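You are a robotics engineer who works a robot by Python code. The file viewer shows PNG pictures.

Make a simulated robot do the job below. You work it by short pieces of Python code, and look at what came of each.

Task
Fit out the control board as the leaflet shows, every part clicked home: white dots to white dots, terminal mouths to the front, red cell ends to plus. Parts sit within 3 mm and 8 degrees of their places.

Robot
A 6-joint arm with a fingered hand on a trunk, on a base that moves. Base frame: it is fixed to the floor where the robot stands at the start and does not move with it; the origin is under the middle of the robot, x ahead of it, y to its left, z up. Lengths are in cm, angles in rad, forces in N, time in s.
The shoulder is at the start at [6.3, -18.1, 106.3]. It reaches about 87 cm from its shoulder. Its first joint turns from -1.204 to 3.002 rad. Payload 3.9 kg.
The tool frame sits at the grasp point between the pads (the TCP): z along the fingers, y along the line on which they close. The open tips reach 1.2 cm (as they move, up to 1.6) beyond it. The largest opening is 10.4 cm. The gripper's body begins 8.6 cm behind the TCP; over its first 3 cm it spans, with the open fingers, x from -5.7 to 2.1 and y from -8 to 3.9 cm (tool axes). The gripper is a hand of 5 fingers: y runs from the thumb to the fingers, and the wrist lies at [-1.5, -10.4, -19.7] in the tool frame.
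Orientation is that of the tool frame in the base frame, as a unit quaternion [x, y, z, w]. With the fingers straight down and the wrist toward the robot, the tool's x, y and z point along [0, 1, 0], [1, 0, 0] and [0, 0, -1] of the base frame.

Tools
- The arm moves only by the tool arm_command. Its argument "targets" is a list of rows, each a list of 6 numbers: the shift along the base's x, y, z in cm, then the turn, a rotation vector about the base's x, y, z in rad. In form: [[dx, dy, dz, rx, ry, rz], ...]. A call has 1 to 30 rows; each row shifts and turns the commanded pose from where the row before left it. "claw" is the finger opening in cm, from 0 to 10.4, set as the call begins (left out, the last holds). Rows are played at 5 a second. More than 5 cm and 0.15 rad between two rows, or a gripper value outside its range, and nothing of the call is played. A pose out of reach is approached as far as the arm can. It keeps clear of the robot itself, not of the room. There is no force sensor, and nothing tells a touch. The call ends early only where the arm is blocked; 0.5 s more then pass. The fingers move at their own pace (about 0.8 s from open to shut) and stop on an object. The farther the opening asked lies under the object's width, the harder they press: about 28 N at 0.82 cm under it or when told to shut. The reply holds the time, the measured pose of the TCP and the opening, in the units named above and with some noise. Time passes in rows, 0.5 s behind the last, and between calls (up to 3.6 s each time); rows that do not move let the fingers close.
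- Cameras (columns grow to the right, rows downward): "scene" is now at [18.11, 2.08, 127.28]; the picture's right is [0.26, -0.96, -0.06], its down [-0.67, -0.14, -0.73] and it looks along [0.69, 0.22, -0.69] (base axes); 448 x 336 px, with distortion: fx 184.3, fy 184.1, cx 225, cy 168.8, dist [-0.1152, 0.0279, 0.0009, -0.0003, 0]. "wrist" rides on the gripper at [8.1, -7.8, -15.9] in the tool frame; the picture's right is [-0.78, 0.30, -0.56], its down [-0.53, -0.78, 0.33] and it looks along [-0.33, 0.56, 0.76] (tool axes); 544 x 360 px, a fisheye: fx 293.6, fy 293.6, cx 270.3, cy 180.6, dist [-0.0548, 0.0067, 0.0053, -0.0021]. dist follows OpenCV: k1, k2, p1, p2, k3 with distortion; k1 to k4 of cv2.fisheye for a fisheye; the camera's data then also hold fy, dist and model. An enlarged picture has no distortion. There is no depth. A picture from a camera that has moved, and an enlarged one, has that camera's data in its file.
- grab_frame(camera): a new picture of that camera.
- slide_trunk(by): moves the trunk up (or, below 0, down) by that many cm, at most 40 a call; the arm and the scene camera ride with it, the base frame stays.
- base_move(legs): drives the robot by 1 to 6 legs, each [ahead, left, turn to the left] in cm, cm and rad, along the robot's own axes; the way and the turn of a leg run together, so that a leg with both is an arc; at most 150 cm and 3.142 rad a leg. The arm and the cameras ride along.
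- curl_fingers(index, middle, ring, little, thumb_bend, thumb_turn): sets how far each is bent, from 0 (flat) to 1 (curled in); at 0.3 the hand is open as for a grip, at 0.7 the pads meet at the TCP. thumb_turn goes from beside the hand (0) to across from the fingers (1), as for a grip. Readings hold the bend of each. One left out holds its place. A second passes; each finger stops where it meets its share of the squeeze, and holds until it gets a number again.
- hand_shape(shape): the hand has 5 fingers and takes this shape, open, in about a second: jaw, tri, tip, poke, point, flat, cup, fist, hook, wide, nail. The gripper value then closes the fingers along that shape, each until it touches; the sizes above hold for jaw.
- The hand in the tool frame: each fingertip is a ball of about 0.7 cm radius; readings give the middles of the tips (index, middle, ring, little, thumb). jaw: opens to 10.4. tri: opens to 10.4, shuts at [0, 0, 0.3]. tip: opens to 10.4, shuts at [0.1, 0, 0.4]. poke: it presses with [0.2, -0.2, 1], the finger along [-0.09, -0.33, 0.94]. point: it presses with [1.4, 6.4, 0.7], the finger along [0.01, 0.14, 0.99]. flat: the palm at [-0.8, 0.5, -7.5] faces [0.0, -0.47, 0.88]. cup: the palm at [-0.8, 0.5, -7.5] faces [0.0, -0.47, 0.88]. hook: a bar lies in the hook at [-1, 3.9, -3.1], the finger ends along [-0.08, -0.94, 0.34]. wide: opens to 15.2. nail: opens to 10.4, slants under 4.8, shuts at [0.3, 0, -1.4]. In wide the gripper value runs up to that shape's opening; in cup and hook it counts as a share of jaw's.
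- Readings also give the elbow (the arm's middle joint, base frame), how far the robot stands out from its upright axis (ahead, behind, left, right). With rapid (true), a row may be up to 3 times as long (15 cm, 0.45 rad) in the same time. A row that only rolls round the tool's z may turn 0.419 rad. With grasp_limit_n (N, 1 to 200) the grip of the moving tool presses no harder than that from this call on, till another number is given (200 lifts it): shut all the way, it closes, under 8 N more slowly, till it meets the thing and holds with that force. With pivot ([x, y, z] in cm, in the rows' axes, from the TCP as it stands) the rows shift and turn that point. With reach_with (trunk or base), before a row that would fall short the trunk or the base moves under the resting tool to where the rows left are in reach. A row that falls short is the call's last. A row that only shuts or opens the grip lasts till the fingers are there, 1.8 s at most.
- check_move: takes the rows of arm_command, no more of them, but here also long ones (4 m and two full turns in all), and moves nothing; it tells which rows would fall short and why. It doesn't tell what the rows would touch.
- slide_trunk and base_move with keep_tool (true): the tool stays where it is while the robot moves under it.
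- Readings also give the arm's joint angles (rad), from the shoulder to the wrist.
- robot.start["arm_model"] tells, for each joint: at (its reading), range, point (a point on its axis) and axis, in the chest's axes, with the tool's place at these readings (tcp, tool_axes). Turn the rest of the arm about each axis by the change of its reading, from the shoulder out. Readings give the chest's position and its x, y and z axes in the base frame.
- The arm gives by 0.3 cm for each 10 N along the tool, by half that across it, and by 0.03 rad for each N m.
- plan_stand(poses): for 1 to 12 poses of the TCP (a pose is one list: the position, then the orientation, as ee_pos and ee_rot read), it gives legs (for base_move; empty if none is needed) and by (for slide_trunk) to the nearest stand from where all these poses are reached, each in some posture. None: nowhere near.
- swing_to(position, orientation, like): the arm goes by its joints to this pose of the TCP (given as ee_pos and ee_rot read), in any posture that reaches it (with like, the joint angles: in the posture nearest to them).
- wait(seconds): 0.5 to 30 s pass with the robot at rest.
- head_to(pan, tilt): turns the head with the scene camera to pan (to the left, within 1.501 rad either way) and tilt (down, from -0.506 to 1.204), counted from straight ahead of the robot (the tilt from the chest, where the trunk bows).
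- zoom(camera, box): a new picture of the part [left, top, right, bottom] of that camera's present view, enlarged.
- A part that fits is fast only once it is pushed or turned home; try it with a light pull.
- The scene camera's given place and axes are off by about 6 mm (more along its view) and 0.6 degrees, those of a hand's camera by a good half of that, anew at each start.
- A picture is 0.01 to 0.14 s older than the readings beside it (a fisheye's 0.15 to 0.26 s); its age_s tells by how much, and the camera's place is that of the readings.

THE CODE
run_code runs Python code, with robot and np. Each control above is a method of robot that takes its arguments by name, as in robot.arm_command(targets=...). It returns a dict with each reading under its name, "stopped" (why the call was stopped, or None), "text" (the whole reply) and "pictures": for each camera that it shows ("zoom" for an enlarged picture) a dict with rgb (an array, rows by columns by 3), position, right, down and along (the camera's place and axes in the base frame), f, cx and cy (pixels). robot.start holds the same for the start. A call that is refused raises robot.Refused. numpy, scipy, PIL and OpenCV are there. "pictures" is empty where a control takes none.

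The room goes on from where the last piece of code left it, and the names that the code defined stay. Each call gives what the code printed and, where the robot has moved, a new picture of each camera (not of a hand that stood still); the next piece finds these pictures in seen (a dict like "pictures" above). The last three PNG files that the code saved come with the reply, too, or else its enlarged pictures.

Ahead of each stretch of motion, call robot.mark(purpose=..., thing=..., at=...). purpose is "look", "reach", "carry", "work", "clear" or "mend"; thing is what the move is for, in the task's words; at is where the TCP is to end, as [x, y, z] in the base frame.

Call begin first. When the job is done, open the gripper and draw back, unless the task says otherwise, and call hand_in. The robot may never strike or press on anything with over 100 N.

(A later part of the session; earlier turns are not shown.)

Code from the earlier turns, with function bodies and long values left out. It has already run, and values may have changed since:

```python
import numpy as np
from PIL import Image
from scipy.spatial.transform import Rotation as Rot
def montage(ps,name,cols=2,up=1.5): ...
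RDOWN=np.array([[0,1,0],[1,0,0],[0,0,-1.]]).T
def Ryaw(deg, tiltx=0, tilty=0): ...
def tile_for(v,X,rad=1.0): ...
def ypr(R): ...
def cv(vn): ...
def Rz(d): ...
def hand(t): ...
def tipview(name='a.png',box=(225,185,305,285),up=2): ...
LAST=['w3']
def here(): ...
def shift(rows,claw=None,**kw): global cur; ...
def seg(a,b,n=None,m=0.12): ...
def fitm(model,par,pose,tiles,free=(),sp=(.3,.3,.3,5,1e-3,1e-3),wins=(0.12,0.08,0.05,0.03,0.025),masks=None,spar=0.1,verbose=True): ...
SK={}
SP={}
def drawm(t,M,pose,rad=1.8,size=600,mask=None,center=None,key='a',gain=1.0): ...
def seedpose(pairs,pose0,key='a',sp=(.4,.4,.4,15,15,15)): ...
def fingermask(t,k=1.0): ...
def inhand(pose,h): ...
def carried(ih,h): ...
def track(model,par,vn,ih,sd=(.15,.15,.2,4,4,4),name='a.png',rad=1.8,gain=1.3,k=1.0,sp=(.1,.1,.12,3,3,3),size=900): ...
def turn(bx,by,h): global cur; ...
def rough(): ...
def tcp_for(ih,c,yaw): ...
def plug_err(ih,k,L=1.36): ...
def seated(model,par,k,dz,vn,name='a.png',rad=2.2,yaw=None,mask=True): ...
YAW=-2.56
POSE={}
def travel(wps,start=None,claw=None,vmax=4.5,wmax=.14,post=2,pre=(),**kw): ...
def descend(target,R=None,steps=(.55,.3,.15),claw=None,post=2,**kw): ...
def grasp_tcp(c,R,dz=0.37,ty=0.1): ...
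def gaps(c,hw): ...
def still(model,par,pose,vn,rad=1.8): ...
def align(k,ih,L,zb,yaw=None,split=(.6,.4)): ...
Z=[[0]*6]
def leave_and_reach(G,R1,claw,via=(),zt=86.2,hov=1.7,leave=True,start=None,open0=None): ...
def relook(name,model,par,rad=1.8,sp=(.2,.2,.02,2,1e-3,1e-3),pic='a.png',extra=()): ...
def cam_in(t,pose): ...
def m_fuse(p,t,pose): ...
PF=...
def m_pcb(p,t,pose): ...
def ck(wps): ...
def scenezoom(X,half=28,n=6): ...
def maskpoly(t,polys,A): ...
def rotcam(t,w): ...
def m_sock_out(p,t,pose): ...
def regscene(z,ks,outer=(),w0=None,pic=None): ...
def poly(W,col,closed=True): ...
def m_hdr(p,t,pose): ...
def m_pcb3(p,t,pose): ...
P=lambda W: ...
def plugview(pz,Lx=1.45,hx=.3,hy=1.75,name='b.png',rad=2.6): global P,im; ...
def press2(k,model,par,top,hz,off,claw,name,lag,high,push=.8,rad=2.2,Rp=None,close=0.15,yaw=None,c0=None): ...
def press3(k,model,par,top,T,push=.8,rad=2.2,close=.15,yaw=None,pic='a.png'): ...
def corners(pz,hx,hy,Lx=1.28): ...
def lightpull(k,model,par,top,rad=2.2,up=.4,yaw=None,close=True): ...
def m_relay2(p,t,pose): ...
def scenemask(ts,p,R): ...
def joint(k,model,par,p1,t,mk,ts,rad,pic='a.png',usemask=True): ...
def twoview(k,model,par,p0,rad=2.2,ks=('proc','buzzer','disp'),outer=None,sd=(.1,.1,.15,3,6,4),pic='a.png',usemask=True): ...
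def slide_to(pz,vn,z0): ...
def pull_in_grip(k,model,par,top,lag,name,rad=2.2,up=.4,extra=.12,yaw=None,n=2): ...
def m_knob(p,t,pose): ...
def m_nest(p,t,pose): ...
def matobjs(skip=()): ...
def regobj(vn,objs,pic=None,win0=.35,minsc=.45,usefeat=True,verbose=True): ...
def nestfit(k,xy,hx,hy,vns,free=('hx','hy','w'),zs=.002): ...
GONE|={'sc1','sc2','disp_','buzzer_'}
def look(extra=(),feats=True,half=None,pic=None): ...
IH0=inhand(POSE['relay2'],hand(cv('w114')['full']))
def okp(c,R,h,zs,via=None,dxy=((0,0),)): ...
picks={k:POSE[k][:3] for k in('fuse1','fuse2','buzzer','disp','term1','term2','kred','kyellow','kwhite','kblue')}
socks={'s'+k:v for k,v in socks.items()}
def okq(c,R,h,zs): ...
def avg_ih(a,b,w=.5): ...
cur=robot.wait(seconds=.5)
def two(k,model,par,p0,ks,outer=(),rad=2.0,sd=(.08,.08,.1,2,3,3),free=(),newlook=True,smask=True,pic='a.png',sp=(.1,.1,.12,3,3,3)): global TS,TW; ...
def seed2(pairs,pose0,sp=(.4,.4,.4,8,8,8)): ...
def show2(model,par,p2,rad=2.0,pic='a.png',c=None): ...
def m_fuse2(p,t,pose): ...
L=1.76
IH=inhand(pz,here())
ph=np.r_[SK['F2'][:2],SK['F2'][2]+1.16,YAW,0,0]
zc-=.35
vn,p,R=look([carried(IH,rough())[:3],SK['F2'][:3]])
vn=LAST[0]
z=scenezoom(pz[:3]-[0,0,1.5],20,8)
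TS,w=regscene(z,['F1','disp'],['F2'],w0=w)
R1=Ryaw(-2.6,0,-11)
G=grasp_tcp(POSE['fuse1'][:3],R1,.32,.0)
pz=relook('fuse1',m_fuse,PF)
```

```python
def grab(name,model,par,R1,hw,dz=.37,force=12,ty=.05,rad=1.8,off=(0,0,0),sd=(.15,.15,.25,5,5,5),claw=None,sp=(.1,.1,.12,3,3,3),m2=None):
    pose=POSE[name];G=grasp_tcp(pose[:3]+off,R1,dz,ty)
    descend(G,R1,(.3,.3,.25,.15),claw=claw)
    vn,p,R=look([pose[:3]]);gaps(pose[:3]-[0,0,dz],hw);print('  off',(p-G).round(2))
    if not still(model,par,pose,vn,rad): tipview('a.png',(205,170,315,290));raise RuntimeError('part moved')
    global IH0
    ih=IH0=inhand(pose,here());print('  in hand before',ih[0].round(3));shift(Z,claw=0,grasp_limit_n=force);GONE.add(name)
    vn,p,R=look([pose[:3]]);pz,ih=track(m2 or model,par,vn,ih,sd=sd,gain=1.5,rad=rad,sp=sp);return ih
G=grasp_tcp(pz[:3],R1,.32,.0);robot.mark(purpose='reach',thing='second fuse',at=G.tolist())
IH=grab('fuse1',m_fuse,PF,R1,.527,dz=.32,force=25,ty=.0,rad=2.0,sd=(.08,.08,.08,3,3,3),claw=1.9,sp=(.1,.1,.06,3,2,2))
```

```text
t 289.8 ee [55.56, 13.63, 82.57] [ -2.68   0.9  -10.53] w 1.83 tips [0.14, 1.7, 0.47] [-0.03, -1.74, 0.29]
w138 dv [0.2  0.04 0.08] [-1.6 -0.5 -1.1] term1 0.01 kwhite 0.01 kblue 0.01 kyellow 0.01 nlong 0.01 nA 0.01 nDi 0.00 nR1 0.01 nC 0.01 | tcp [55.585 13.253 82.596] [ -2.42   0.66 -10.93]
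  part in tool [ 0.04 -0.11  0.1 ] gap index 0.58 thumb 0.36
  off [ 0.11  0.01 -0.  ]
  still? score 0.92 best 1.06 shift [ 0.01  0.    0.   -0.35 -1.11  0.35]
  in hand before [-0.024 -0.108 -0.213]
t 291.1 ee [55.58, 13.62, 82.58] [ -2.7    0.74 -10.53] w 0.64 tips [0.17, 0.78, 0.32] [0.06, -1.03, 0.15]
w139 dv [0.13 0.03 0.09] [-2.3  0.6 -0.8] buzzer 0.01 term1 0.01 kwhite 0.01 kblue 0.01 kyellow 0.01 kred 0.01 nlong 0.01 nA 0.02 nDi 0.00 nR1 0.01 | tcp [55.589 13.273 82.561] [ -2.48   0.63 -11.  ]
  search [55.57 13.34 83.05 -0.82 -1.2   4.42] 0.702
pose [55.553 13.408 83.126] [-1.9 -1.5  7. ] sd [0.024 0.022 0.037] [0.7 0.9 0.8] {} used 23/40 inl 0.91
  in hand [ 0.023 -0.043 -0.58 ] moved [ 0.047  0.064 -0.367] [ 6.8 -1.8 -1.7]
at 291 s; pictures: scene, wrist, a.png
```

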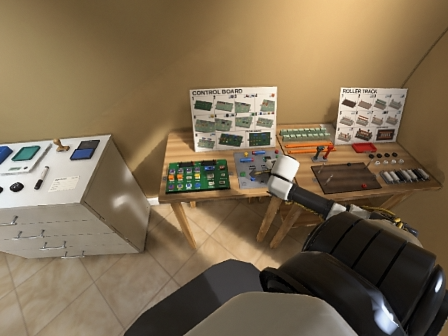

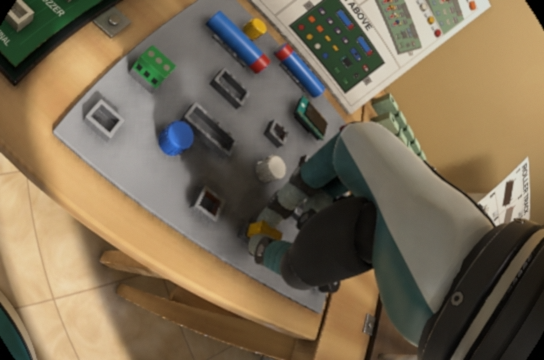

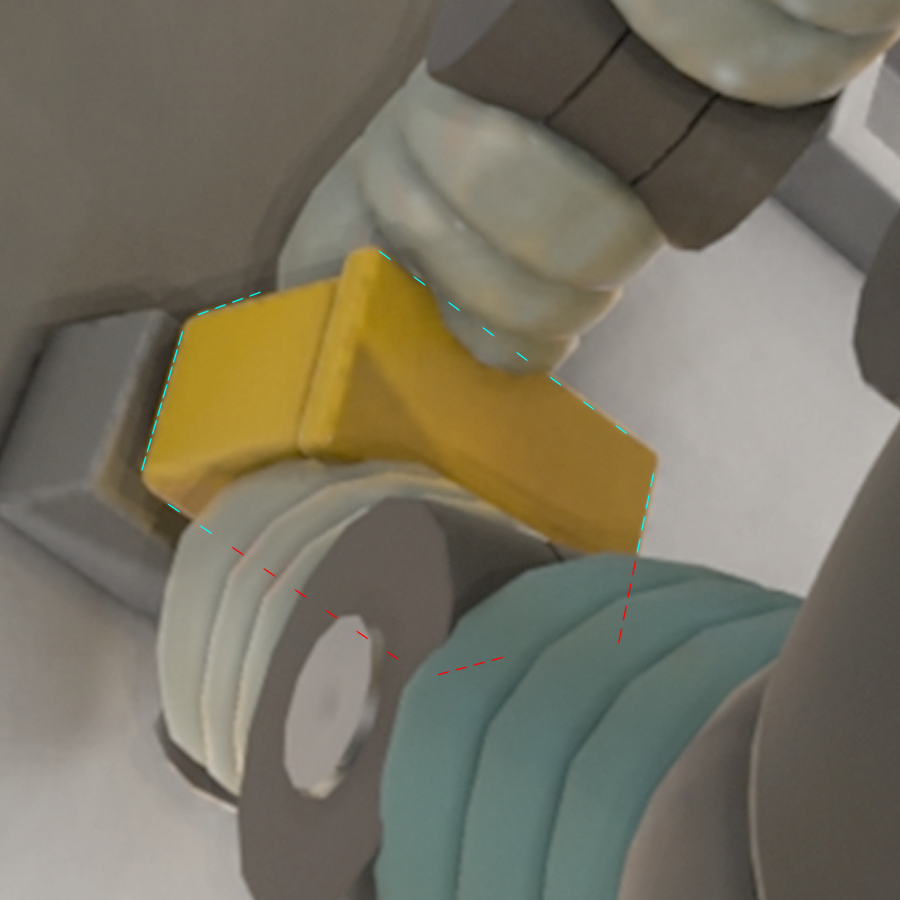

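```python
L=1.76;tp,tR=tcp_for(IH,SK['F1'][:3]+[0,0,L+.7],YAW)
robot.mark(purpose='carry',thing='second fuse',at=tp.tolist())
shift([[0,0,.5],[0,0,1.0],[.3,.5,1.3],[0,0,0],[0,0,0]]);SKIP=set()
vn,p,R=look([carried(IH,rough())[:3]])
pz,IH2=track(m_fuse,PF,vn,IH,sd=(.1,.1,.1,3,4,4),sp=(.1,.1,.1,3,3,3),rad=2.0)
tp,tR=tcp_for(IH2,SK['F1'][:3]+[0,0,L+.7],YAW);print(ypr(tR))
for h in(27,28,29,30,31,32): print(h,okp(tp,tR,h,(85.7,83),dxy=((-.3,.3),)))
```

```text
t 292.3 ee [55.66, 14.28, 85.46] [ -2.7    0.74 -10.53] w 0.58 tips [0.17, 0.78, 0.32] [0.06, -1.03, 0.15]
w140 dv [ 0.13 -0.05 -0.02] [-0.9  1.3  0.5] term1 0.01 kwhite 0.01 kblue 0.01 kyellow 0.01 nlong 0.01 nA 0.01 nDi 0.00 nR1 0.01 nC 0.01 | tcp [55.716 13.823 85.264] [ -2.49   0.55 -11.  ]
  search [55.78 13.9  85.81  1.18 -1.15  9.87] 0.703
pose [55.824 13.859 85.727] [ 1.4 -3.1  9.6] sd [0.032 0.028 0.05 ] [0.8 1.  0.9] {} used 25/40 inl 0.88
  in hand [-0.048  0.106 -0.462] moved [-0.071  0.15   0.118] [ 2.1 -1.2 -3.7]
[-8.01 -8.34 -8.61]
27 False
28 False
29 False
30 False
31 False
32 False
at 292 s; pictures: scene, wrist, a.png
```

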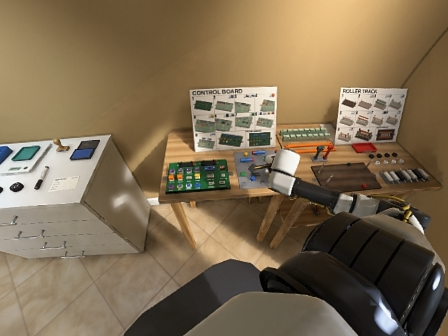

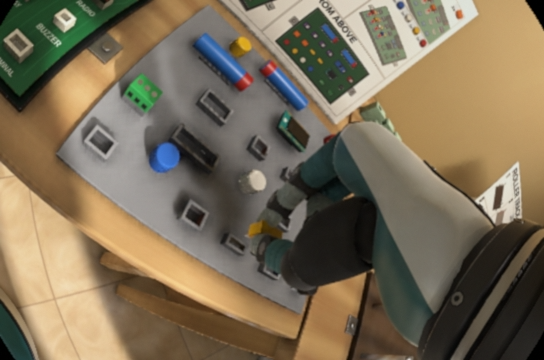

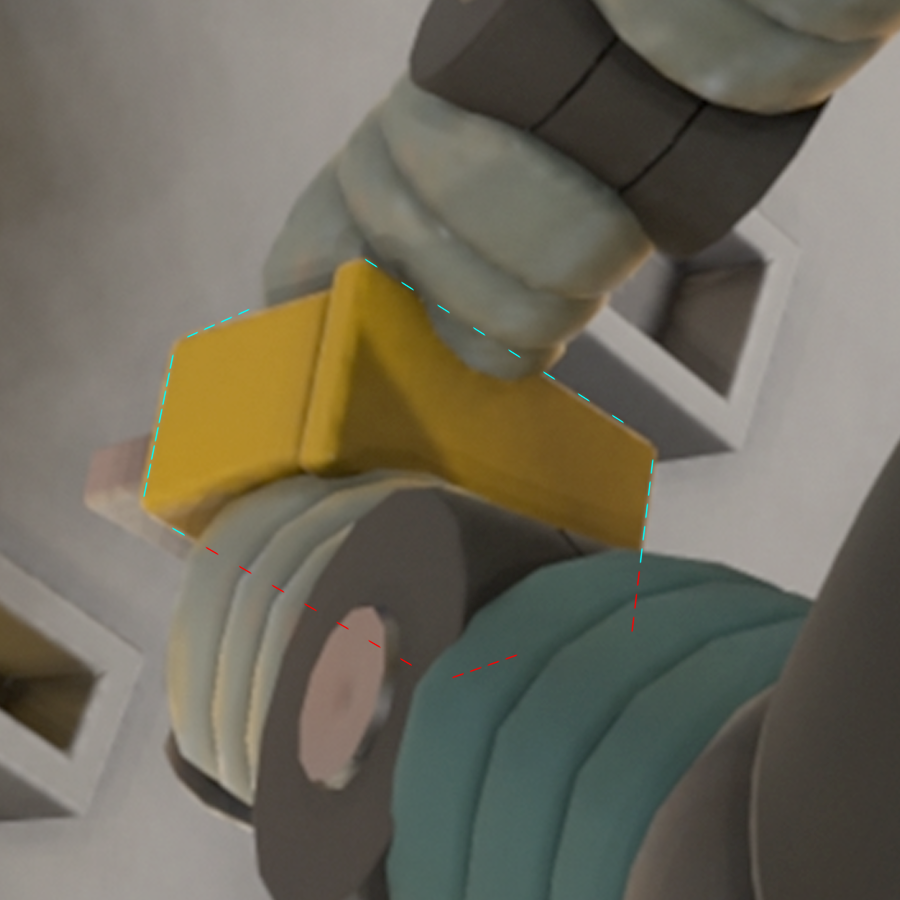

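```python
def m_fuse3(p,t,pose):
    hx,hy,bx,by,h,px,py,L=[p[k] for k in('hx','hy','bx','by','h','px','py','L')]
    o=seg((hx,hy,0),(hx,.6,0),3,.25)+seg((hx,-hy,0),(hx,-.45,0),5,.15)+seg((hx,-hy,0),(0,-hy,0),5,.15)
    o+=seg((bx,by,-h),(-bx,by,-h),8,.1)+seg((bx,by,-h),(bx,by,-.35),6,.12)+seg((-bx,by,-h),(-bx,by-.25,-h),3,.3)
    o+=seg((hx,hy,-p['th']),(-hx,hy,-p['th']),6,.15)
    if p.get('plug',1): o+=seg((px,py,-L),(-px,py,-L),4,.2)+seg((px,py,-L),(px,py,-L+.3),4,.2)+seg((-px,py,-L),(-px,py-.55,-L),5,.15)
    return o
t=tile_for(cv(vn),pz[:3],2);mk=fingermask(t,.9)
p3,par3=fitm(m_fuse3,PF,pz,[t],('px','py','L','th'),sp=(.1,.1,.1,3,3,3),wins=(.08,.05,.04,.03),spar=.04)
Image.fromarray(drawm(t,m_fuse3(par3,t,p3),p3,2,900,gain=1.5)).save('a.png')
IH2=inhand(p3,here());print(IH2[0]);tp,tR=tcp_for(IH2,SK['F1'][:3]+[0,0,L+.7],YAW);print(ypr(tR))
for h in(30,32,33,34,36): print(h,okp(tp,tR,h,(85.7,83),dxy=((-.3,.3),)),okp(tp,Ryaw(-5,-4,-9),h,(85.7,83),dxy=((-.3,.3),)))
print({k:v for k,v in cur.items() if 'out' in k or 'stand' in k})
```

```text
pose [55.823 13.845 85.718] [ 1.6 -2.5  8.7] sd [0.025 0.024 0.04 ] [0.6 0.8 0.7] {'px': 0.176, 'py': 0.693, 'L': 1.758, 'th': 0.168} used 39/49 inl 0.90
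[-0.06013359  0.10614884 -0.45074142]
[-8.13 -7.38 -9.15]
30 False False
32 False True
33 True True
34 True True
36 True True
{"joints allow a turn about the tool's z of": [1.571, -0.175], 'stands out': [40.5, 29.4, 28.4, 54.7]}
at 292 s; pictures: scene, wrist, a.png
```

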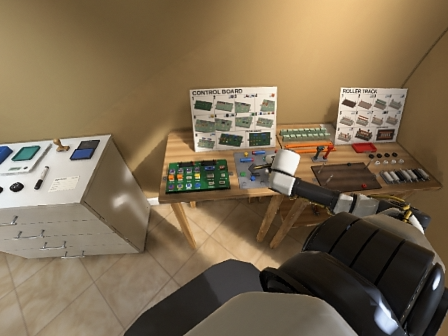

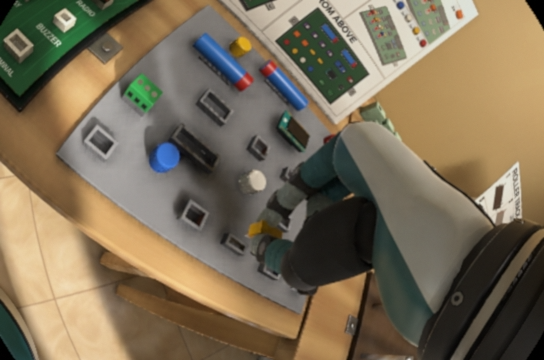

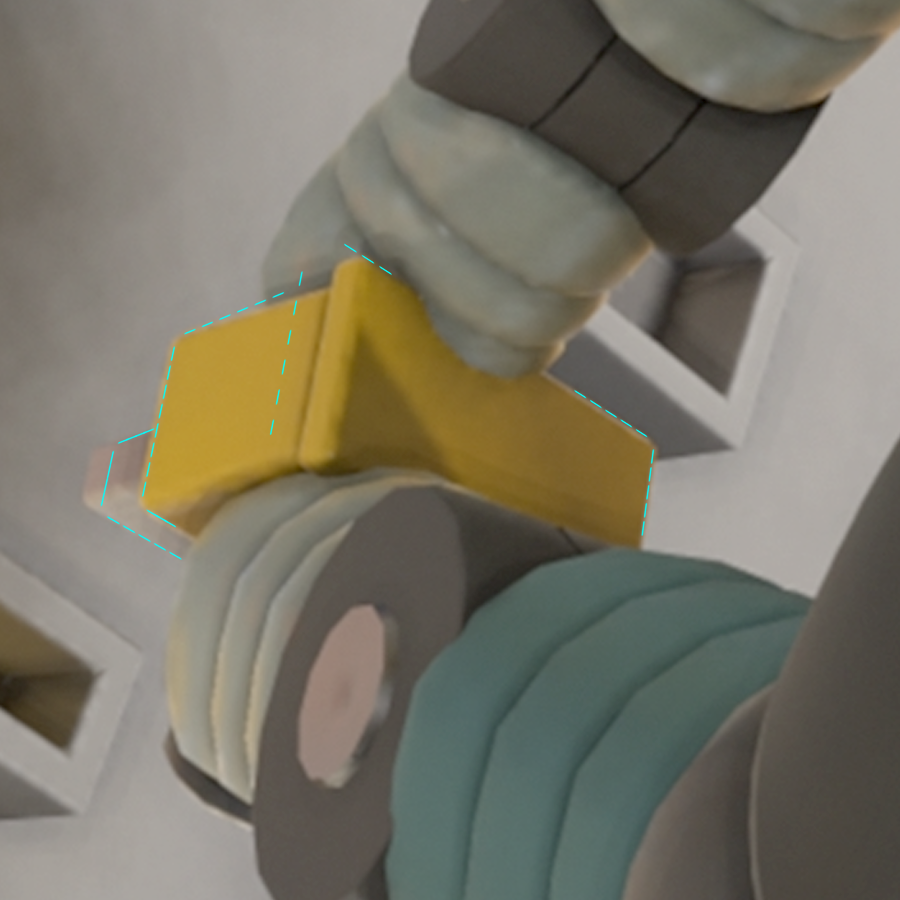

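```python
drawm(t,None,p3,2,900)
hx,hy,bx,by,h=[PF[k] for k in('hx','hy','bx','by','h')]
p4=seedpose([((hx,hy,0),(364,256)),((hx,-hy,0),(657,447)),((bx,by,-h),(175,340)),((-bx,by,-h),(142,505)),((.15,.7,-1.76),(93,452)),((-.15,.7,-1.76),(84,502)),((-hx,hy,-.17),(300,468)),((hx,hy,-.17),(338,265))],p3)
p4,par3=fitm(m_fuse3,PF,p4,[t],('px','py','L','th'),sp=(.1,.1,.1,3,3,3),wins=(.05,.04,.03),spar=.04)
Image.fromarray(drawm(t,m_fuse3(par3,t,p4),p4,2,900,gain=1.5)).save('a.png')
IH2=inhand(p4,here());print(IH2[0]);tp,tR=tcp_for(IH2,SK['F1'][:3]+[0,0,L+.7],YAW);print(ypr(tR))
```

```text
seed [55.65 13.97 86.    3.11  4.68  9.39] rms px 6.2
pose [55.612 14.025 86.036] [3.9 2.7 7.5] sd [0.028 0.031 0.047] [0.4 0.6 0.6] {'px': 0.133, 'py': 0.707, 'L': 1.789, 'th': 0.104} used 45/49 inl 0.98
[ 0.04648671 -0.11307899 -0.79572306]
[-10.44  -5.19 -14.48]
at 292 s; pictures: a.png
```

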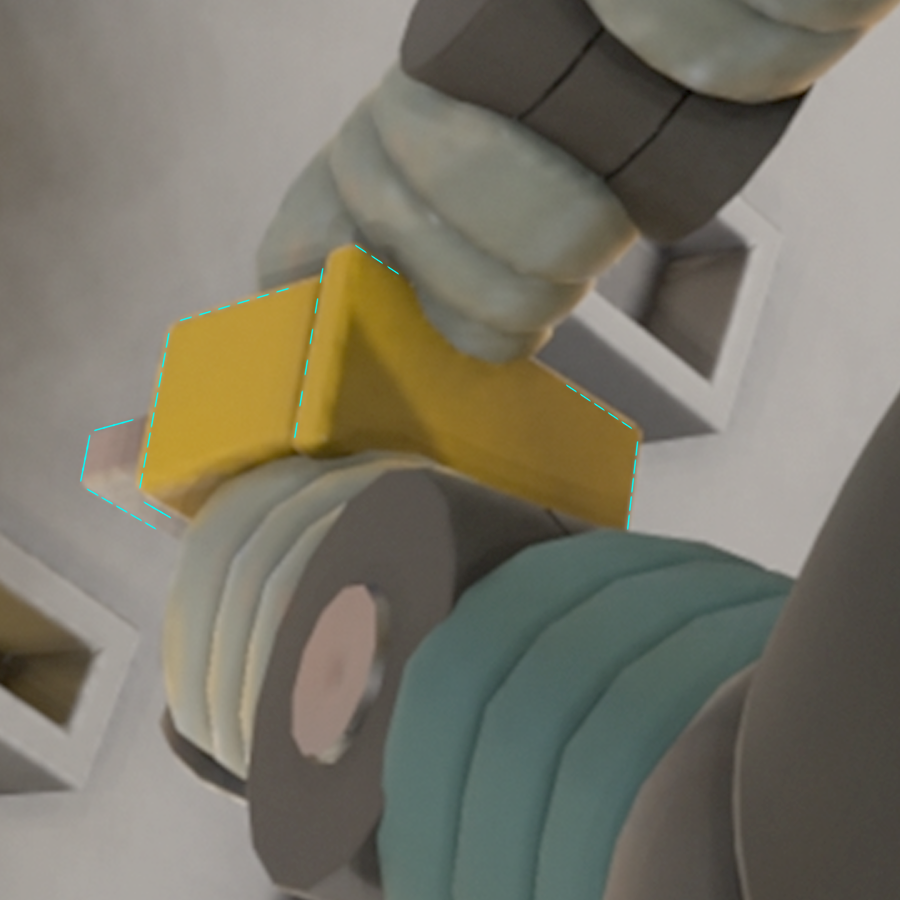

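```python
P0=POSE['fuse1'];pc=dict(par3,plug=0)
def m_fuse4(p,t,pose):
    hx,hy,bx,by,h,px,py,L=[p[k] for k in('hx','hy','bx','by','h','px','py','L')]
    o=seg((hx,hy,0),(hx,.6,0),3,.25)+seg((hx,-hy,0),(hx,-.45,0),5,.15)+seg((hx,-hy,0),(0,-hy,0),5,.15)
    o+=seg((bx,by,-h),(-bx,by,-h),8,.1)+seg((bx,by,-h),(bx,by,-.35),6,.12)+seg((-bx,by,-h),(-bx,by-.25,-h),3,.3)
    o+=seg((hx,hy,-p['th']),(-hx,hy,-p['th']),6,.15)
    if p.get('plug',1): o+=seg((px,py,-L),(-px,py,-L),4,.2)+seg((px,py,-L),(px,py,-L+.3),4,.2)+seg((-px,py,-L),(-px,py-.55,-L),5,.15)
    return o
tl=[tile_for(cv(v),P0[:3],1.8) for v in('w137','w138')]
q,pc=fitm(m_fuse4,pc,P0,tl,('hx','hy','bx','by','h','th'),sp=(.02,.02,.005,.5,.3,.3),wins=(.07,.05,.04,.03),spar=.05)
ims=[drawm(a,m_fuse4(pc,a,q),q,1.7,700,gain=1.5) for a in tl]
PF4=dict(pc,plug=1,px=.145,py=.70,L=1.77)
for v,pl in(('w139',0),('w140',1)):
    h_=hand(cv(v)['full']);c=carried(IH2,h_);a=tile_for(cv(v),c[:3],1.8)
    if v=='w139':c=c+[0,0,0,-3,0,-2]
    q2,_=fitm(m_fuse4,dict(PF4,plug=pl),c,[a],(),sp=(.2,.2,.2,4,4,4),wins=(.07,.05,.04,.03));print(inhand(q2,h_)[0])
    ims.append(drawm(a,m_fuse4(dict(PF4,plug=pl),a,q2),q2,1.7,700,gain=1.5))
montage(ims,'a.png',2,1)
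```

```text
pose [55.469 13.259 82.813] [-2.7  0.1  0. ] sd [0.013 0.011 0.005] [0.2 0.3 0.3] {'hx': 0.547, 'hy': 1.033, 'bx': 0.424, 'by': 0.95, 'h': 1.128, 'th': 0.024} used 72/72 inl 0.99
pose [55.339 13.539 83.41 ] [2.5 5.5 1.3] sd [0.016 0.02  0.027] [0.2 0.2 0.5] {} used 35/36 inl 0.89
[ 0.08802272 -0.26404264 -0.88194771]
pose [55.544 14.084 86.151] [6.3 4.7 6.6] sd [0.016 0.019 0.026] [0.2 0.2 0.3] {} used 45/49 inl 0.82
[ 0.07955533 -0.18463116 -0.91827848]
at 292 s; pictures: a.png
```

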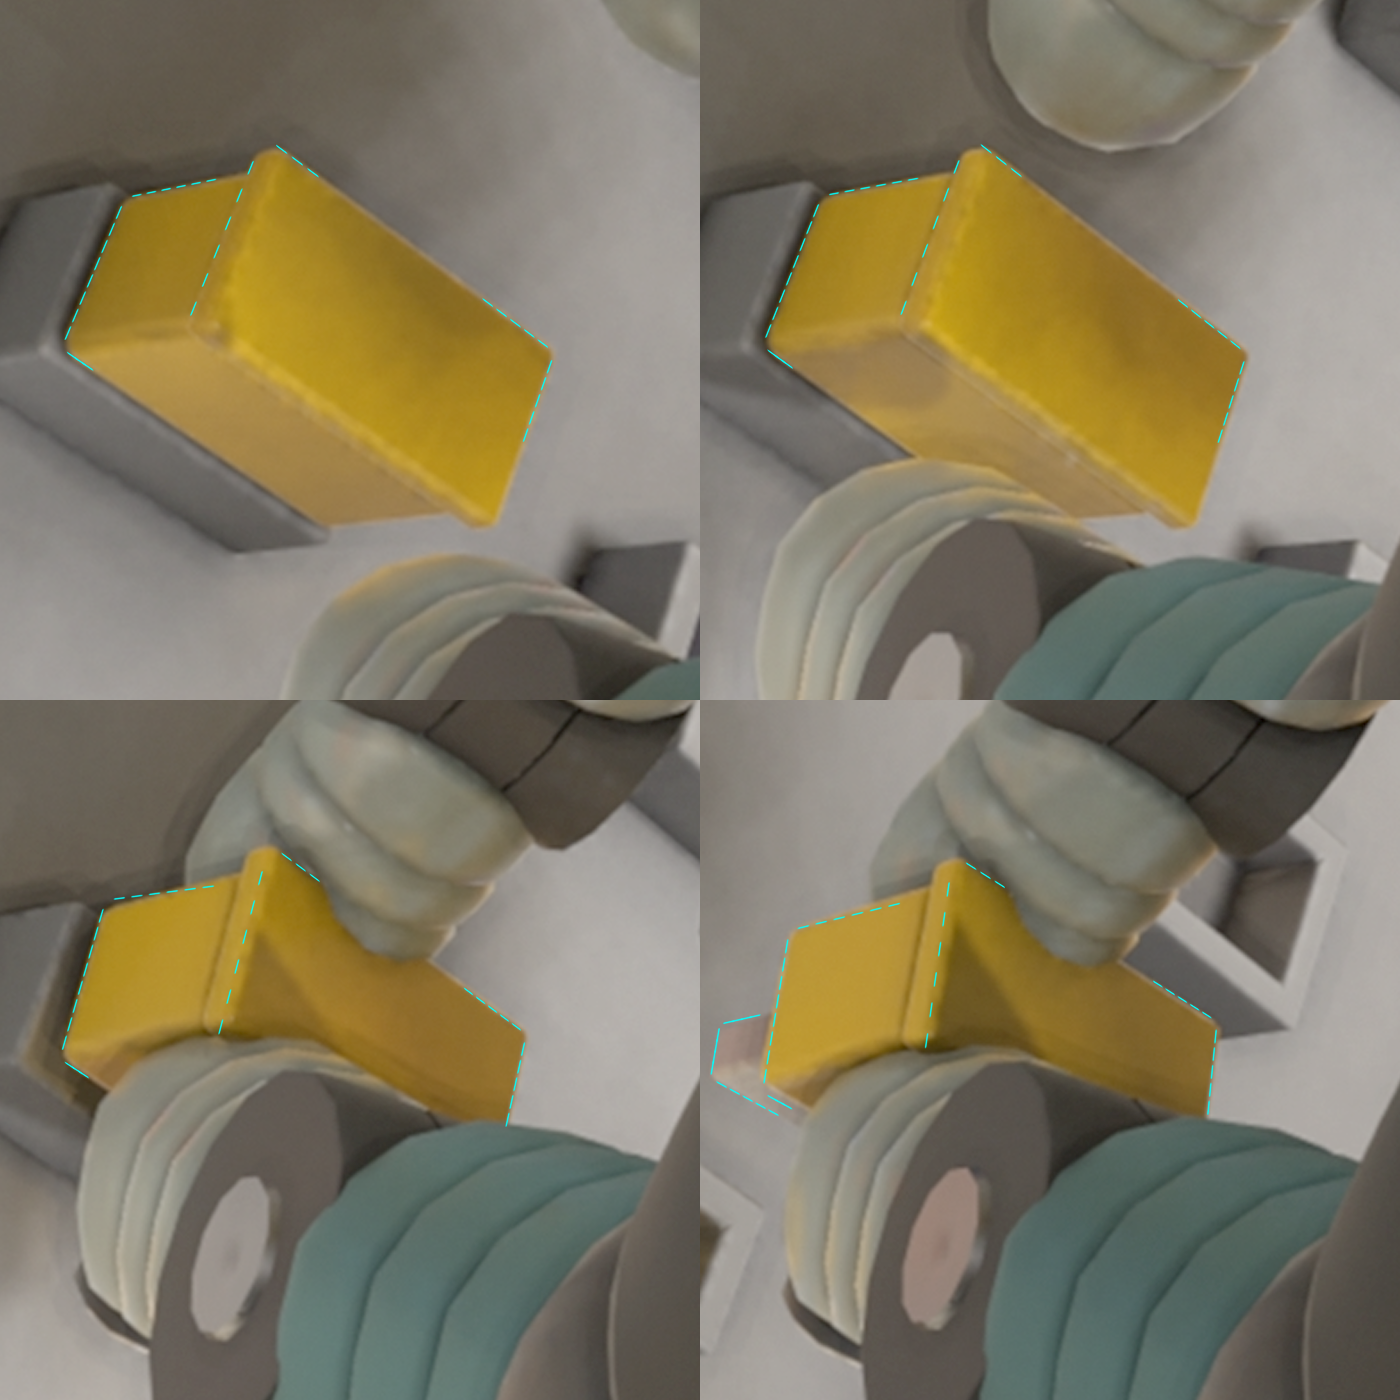

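```python
a=tile_for(cv('w140'),p4[:3],1.8);h_=here()
for th in(.024,.06):
  for s in(0,.3):
    d=p4[:3]-a['position'];d/=np.linalg.norm(d);c=p4+np.r_[d*s,0,-1.5,0]
    q2,pq=fitm(m_fuse4,dict(PF4,th=th),c,[a],('px','py','L'),sp=(.1,.1,.1,3,3,3),wins=(.05,.04,.03),spar=.02);print(inhand(q2,h_)[0])
Image.fromarray(drawm(a,m_fuse4(pq,a,q2),q2,1.7,900,gain=1.5)).save('a.png')
```

```text
pose [55.736 13.884 85.822] [ 3.5 -0.1  7.6] sd [0.018 0.024 0.031] [0.3 0.2 0.4] {'px': 0.136, 'py': 0.747, 'L': 1.805} used 49/49 inl 0.90
[-0.04562977  0.01655231 -0.55975739]
pose [55.782 13.821 85.739] [ 3.2 -0.5  7.3] sd [0.016 0.02  0.027] [0.2 0.2 0.4] {'px': 0.174, 'py': 0.684, 'L': 1.766} used 47/49 inl 0.91
[-0.08947142  0.06558275 -0.4664837 ]
pose [55.689 13.931 85.903] [4.2 1.2 7.4] sd [0.018 0.024 0.032] [0.3 0.2 0.4] {'px': 0.136, 'py': 0.734, 'L': 1.799} used 48/49 inl 0.90
[-0.01693774 -0.03267935 -0.64732282]
pose [55.75  13.85  85.795] [3.8 0.6 7.1] sd [0.017 0.022 0.029] [0.3 0.2 0.4] {'px': 0.172, 'py': 0.677, 'L': 1.765} used 47/49 inl 0.91
[-0.0728926   0.03234322 -0.52669849]
at 292 s; pictures: a.png
```

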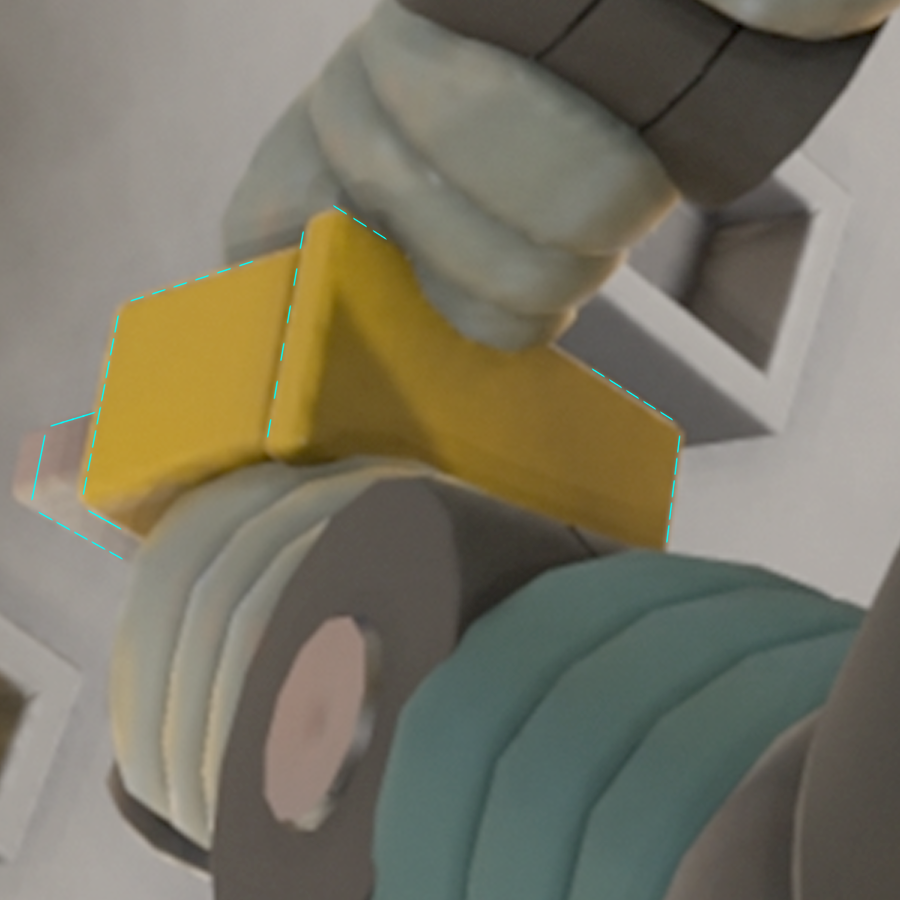

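```python
PF4.update(px=.14,py=.73,L=1.80,th=.03)
pz=np.array([55.736,13.884,85.822,3.5,-0.1,7.6]);IH=inhand(pz,here());L=1.79
tp,tR=tcp_for(IH,SK['F1'][:3]+[0,0,L+.7],YAW);print(tp,ypr(tR))
for h in(32,33,34,35,36): print(h,okp(tp,tR,h,(86,83),dxy=((-.3,.3),)),okp(tp,Ryaw(-9.5)@RDOWN.T@tR@np.eye(3) if False else Rz(-2)@tR,h,(86,83),dxy=((-.3,.3),)))
for h in(34,):
    for yaw in(-2.6,45,87.4):
        R=Ryaw(yaw)
        print(h,yaw,'NOT:',[k for k,c in picks.items() if not okq(c,R,h,(85.3,82))],[k for k,c in socks.items() if not okq(c,R,h,(86,83))])
```

```text
[61.7335647  49.34285376 84.61558318] [ -9.92  -5.72 -11.64]
32 True True
33 True True
34 True True
35 True True
36 True True
34 -2.6 NOT: ['fuse1', 'fuse2', 'buzzer', 'kwhite', 'kblue'] ['K1', 'K2']
34 45 NOT: ['fuse1', 'fuse2', 'buzzer', 'kred', 'kwhite', 'kblue'] []
34 87.4 NOT: ['fuse1', 'buzzer', 'disp', 'term2', 'kred', 'kyellow', 'cell2'] []
at 292 s; pictures: scene, wrist
```

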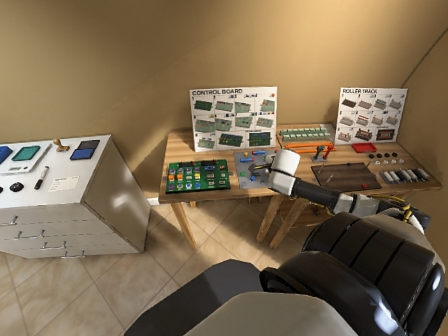

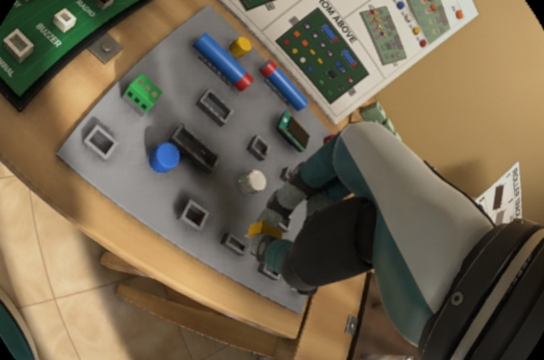

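```python
print(SP['buzzer'],SP['T1'],SP['disp'])
for h in(30,31,32):
    print(h,okp(tp,tR,h,(86,83),dxy=((-.3,.3),)),okp(tp,Rz(-2)@tR,h,(86,83),dxy=((-.3,.3),)),[(y,okq(POSE['buzzer'][:3]-[.3,.3,0],Ryaw(y),h,(85.3,82))) for y in(60,75,87.4,100)])
    for yaw in(-2.6,45):
        R=Ryaw(yaw)
        print('  ',h,yaw,'NOT:',[k for k,c in picks.items() if not okq(c,R,h,(85.3,82))],[k for k,c in socks.items() if not okq(c,R,h,(86,83))])
```

```text
{'hx': np.float64(0.5537173247666344), 'hy': np.float64(0.7535787111581261), 'w': np.float64(0.3006807214571841), 'h': np.float64(0.7168636144380665)} {'hx': np.float64(0.6540290522418781), 'hy': np.float64(1.1011063043087217), 'w': np.float64(0.3055809020363905), 'h': 0.72} {'hx': np.float64(0.902489833133667), 'hy': np.float64(1.499867397906937), 'w': np.float64(0.30200406918851014), 'h': np.float64(0.7325961566951565)}
30 False False [(60, False), (75, False), (87.4, True), (100, True)]
   30 -2.6 NOT: ['fuse1', 'fuse2', 'buzzer', 'kwhite'] ['K1', 'K2', 'K3']
   30 45 NOT: ['fuse1', 'fuse2', 'buzzer', 'kred', 'kwhite', 'kblue'] []
31 False False [(60, False), (75, False), (87.4, True), (100, True)]
   31 -2.6 NOT: ['fuse1', 'fuse2', 'buzzer', 'kwhite'] ['K1', 'K2', 'K3']
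   31 45 NOT: ['fuse1', 'fuse2', 'buzzer', 'kred', 'kwhite', 'kblue'] []
32 True True [(60, False), (75, False), (87.4, True), (100, True)]
   32 -2.6 NOT: ['fuse1', 'fuse2', 'buzzer', 'kwhite'] ['K1', 'K2']
   32 45 NOT: ['fuse1', 'fuse2', 'buzzer', 'kred', 'kwhite', 'kblue'] []
at 292 s; pictures: scene, wrist
```

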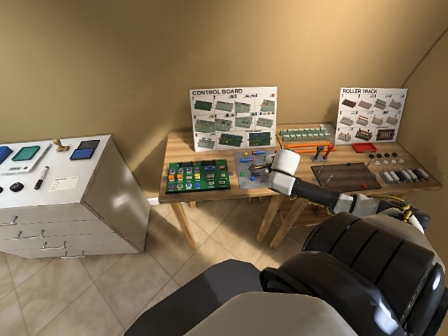

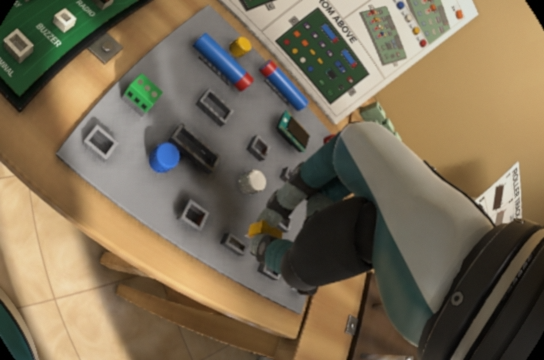

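```python
robot.mark(purpose='carry',thing='second fuse',at=tp.tolist())
turn(2.05,42.46,32.4)
vn,p,R=look([carried(IH,rough())[:3]])
pz,IH2=track(m_fuse4,PF4,vn,IH,sd=(.03,.03,.03,1,1,1),sp=(.05,.05,.03,2,2,2),rad=2.0,name=None)
travel([(np.r_[59.5,26,86.2],Rot.from_rotvec(Rot.from_matrix(tR@R.T).as_rotvec()*.2).as_matrix()@R),(tp+[-.2,-3,1.4],tR),(tp+[0,0,.9],tR,2.5),(tp,tR)])
vn,p,R=look([carried(IH,(tp,tR))[:3],SK['F1'][:3]])
pz,IH2=track(m_fuse4,PF4,vn,IH,sd=(.05,.05,.03,2,2,2),sp=(.05,.05,.03,2,2,2),rad=2.4);e,_=plug_err(IH2,'F1',L);e,_=plug_err(IH,'F1',L)
```

```text
base None [2.35, 42.23, 0.562] 32.2 ee [58.44, 19.48, 85.36] t 293.7 []
w141 dv [ 0.08  0.1  -0.04] [ 0.7  1.6 -0.4] buzzer 0.01 term1 0.00 kblue 0.01 kyellow 0.01 nlong 0.01 nA 0.01 nDi 0.00 nR1 0.01 | tcp [58.405 19.138 85.349] [  2.79  -0.47 -11.07]
  search [58.41 19.21 85.91  8.07 -0.33  7.42] 1.082
pose [58.391 19.227 85.933] [ 8.  -0.2  7.3] sd [0.012 0.012 0.018] [0.2 0.1 0.2] {} used 48/49 inl 0.85
  in hand [-0.024 -0.011 -0.591] moved [ 0.021 -0.028 -0.031] [-0.1  0.5  0.9]
t 296.9 ee [61.82, 49.67, 84.78] [-10.11  -5.7  -11.27] w 0.58 tips [0.17, 0.78, 0.32] [0.06, -1.03, 0.15]
  q [ 0.38 -0.18  0.    1.38 -0.82 -1.28  0.75]
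w142 n 16 rms 0.004 max 0.011 dv [0.07 0.04 0.1 ] [-0.9 -2.6  0.3]
  map tcp [61.956 49.233 84.546] [ -9.89  -5.7  -11.55]
  search [61.91 49.3  85.1  -3.87  1.25 -0.19] 1.0
pose [61.893 49.32  85.115] [-4.1  1.  -0.3] sd [0.016 0.019 0.022] [0.2 0.2 0.3] {} used 45/49 inl 0.87
  in hand [-0.029 -0.001 -0.578] moved [ 0.017 -0.018 -0.019] [0.2 0.7 1.7]
  plug bottom to socket top [-0.215  0.058 -0.644] yaw err 1.6 tilt [ 1.  -0.3]
  plug bottom to socket top [-0.222  0.108 -0.631] yaw err -0.0 tilt [0.1 0. ]
at 297 s; pictures: scene, wrist, a.png
```

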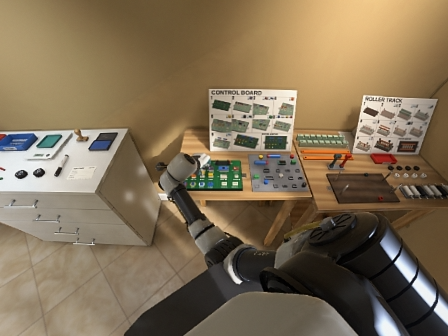

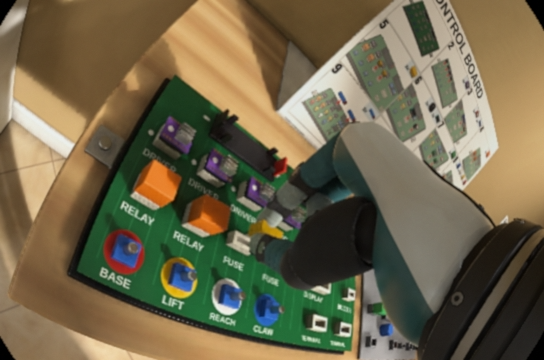

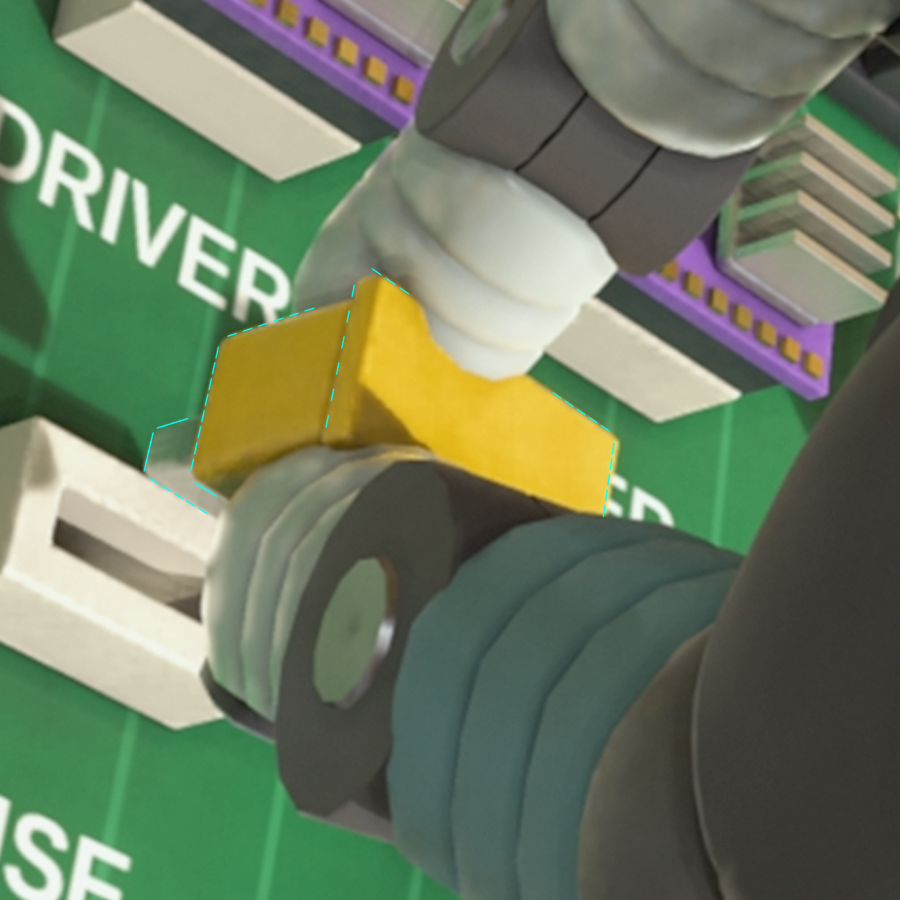

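```python
z=scenezoom(pz[:3]-[0,2,1.5],24,6);TW=tile_for(cv(vn),pz[:3],2)
Image.fromarray(np.clip(z['rgb'],0,255).astype(np.uint8)).resize((1000,750),Image.BICUBIC).save('b.png')
```

```text
at 297 s; pictures: b.png
```

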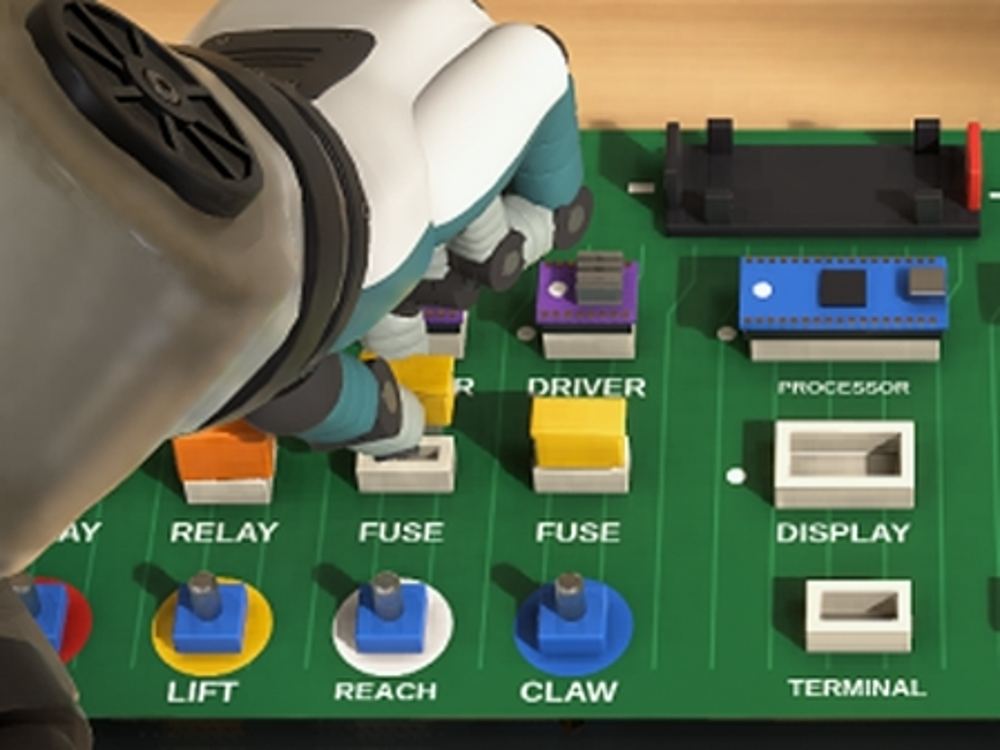

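```python
z=scenezoom(pz[:3]-[0,4.5,2],20,8);TS,w=regscene(z,['F1','disp','T1'],[])
def m_fuseS(p,t,pose):
    hx,hy,bx,by,h,px,py,L=[p[k] for k in('hx','hy','bx','by','h','px','py','L')]
    if np.linalg.norm(cam_in(t,pose))<30: return m_fuse4(p,t,pose)
    return seg((hx,-hy,0),(hx,-.4,0),5,.15)+seg((hx,-hy,0),(-hx,-hy,0),8,.1)+seg((-bx,-by,-h),(-bx,-by,-.4),5,.15)+seg((-bx,-by,-h),(-bx,-.5,-h),4,.2)+seg((-px,-py,-L),(-px,-py,-L+.2),2,.3)+seg((-px,-py,-L),(-px,-.4,-L),3,.3)
show2(m_fuseS,PF4,pz,1.7)
```

```text
scene reg [  4.35  -6.88 -12.58] n 146 inl 0.84
at 297 s; pictures: a.png
```

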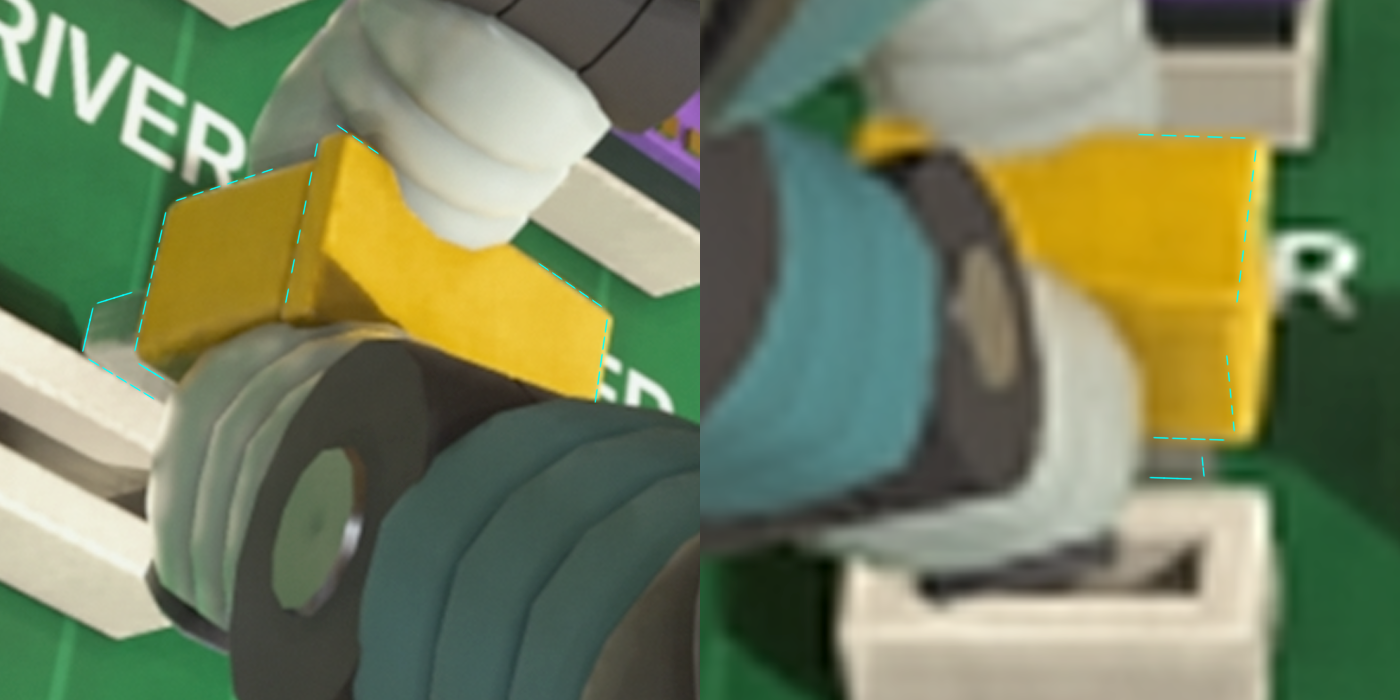

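```python
pz2=pz+[.045,-.055,-.07,.7,-.4,0];IH=inhand(pz2,here());print(IH[0])
robot.mark(purpose='carry',thing='second fuse',at=tcp_for(IH,SK['F1'][:3]+[0,0,L+.2],YAW)[0].tolist())
shift(align('F1',IH,L,.25)+Z*2)
vn,p,R=look([carried(IH,rough())[:3],SK['F1'][:3]])
pz,IH2=track(m_fuse4,PF4,vn,IH,sd=(.05,.05,.03,2,2,2),sp=(.05,.05,.02,2,2,2),rad=2.4,name=None);pz=slide_to(pz,vn,IH[0][2]);e,_=plug_err(inhand(pz,here()),'F1',L)
TW=tile_for(cv(vn),pz[:3],2);z=scenezoom(pz[:3]-[0,4.5,2],20,8);TS,w=regscene(z,['disp','T1'],['F1'],w0=w);show2(m_fuseS,PF4,pz,1.7)
```

```text
[-0.06192633  0.04232942 -0.4944974 ]
t 297.9 ee [61.47, 49.68, 84.27] [ -9.01  -5.23 -11.41] w 0.58 tips [0.17, 0.78, 0.32] [0.12, -0.91, 0.15]
w143 n 15 rms 0.004 max 0.013 dv [0.1  0.15 0.01] [-1.3 -3.2 -0.9]
  map tcp [61.595 49.361 84.251] [ -8.79  -5.33 -11.91]
  search [61.55 49.42 84.76 -5.68  0.61 -0.11] 0.995
pose [61.557 49.436 84.764] [-4.7  0.8  0.1] sd [0.012 0.015 0.017] [0.3 0.2 0.2] {} used 47/49 inl 0.81
  in hand [-0.031  0.015 -0.518] moved [ 0.031 -0.027 -0.024] [0.4 0.4 2.3]
  slid 0.03 along the view
  plug bottom to socket top [ 0.121 -0.034 -0.273] yaw err 2.2 tilt [0.8 0.1]
scene reg [  3.34  -6.9  -11.24] n 115 inl 0.94
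at 298 s; pictures: scene, wrist, a.png
```

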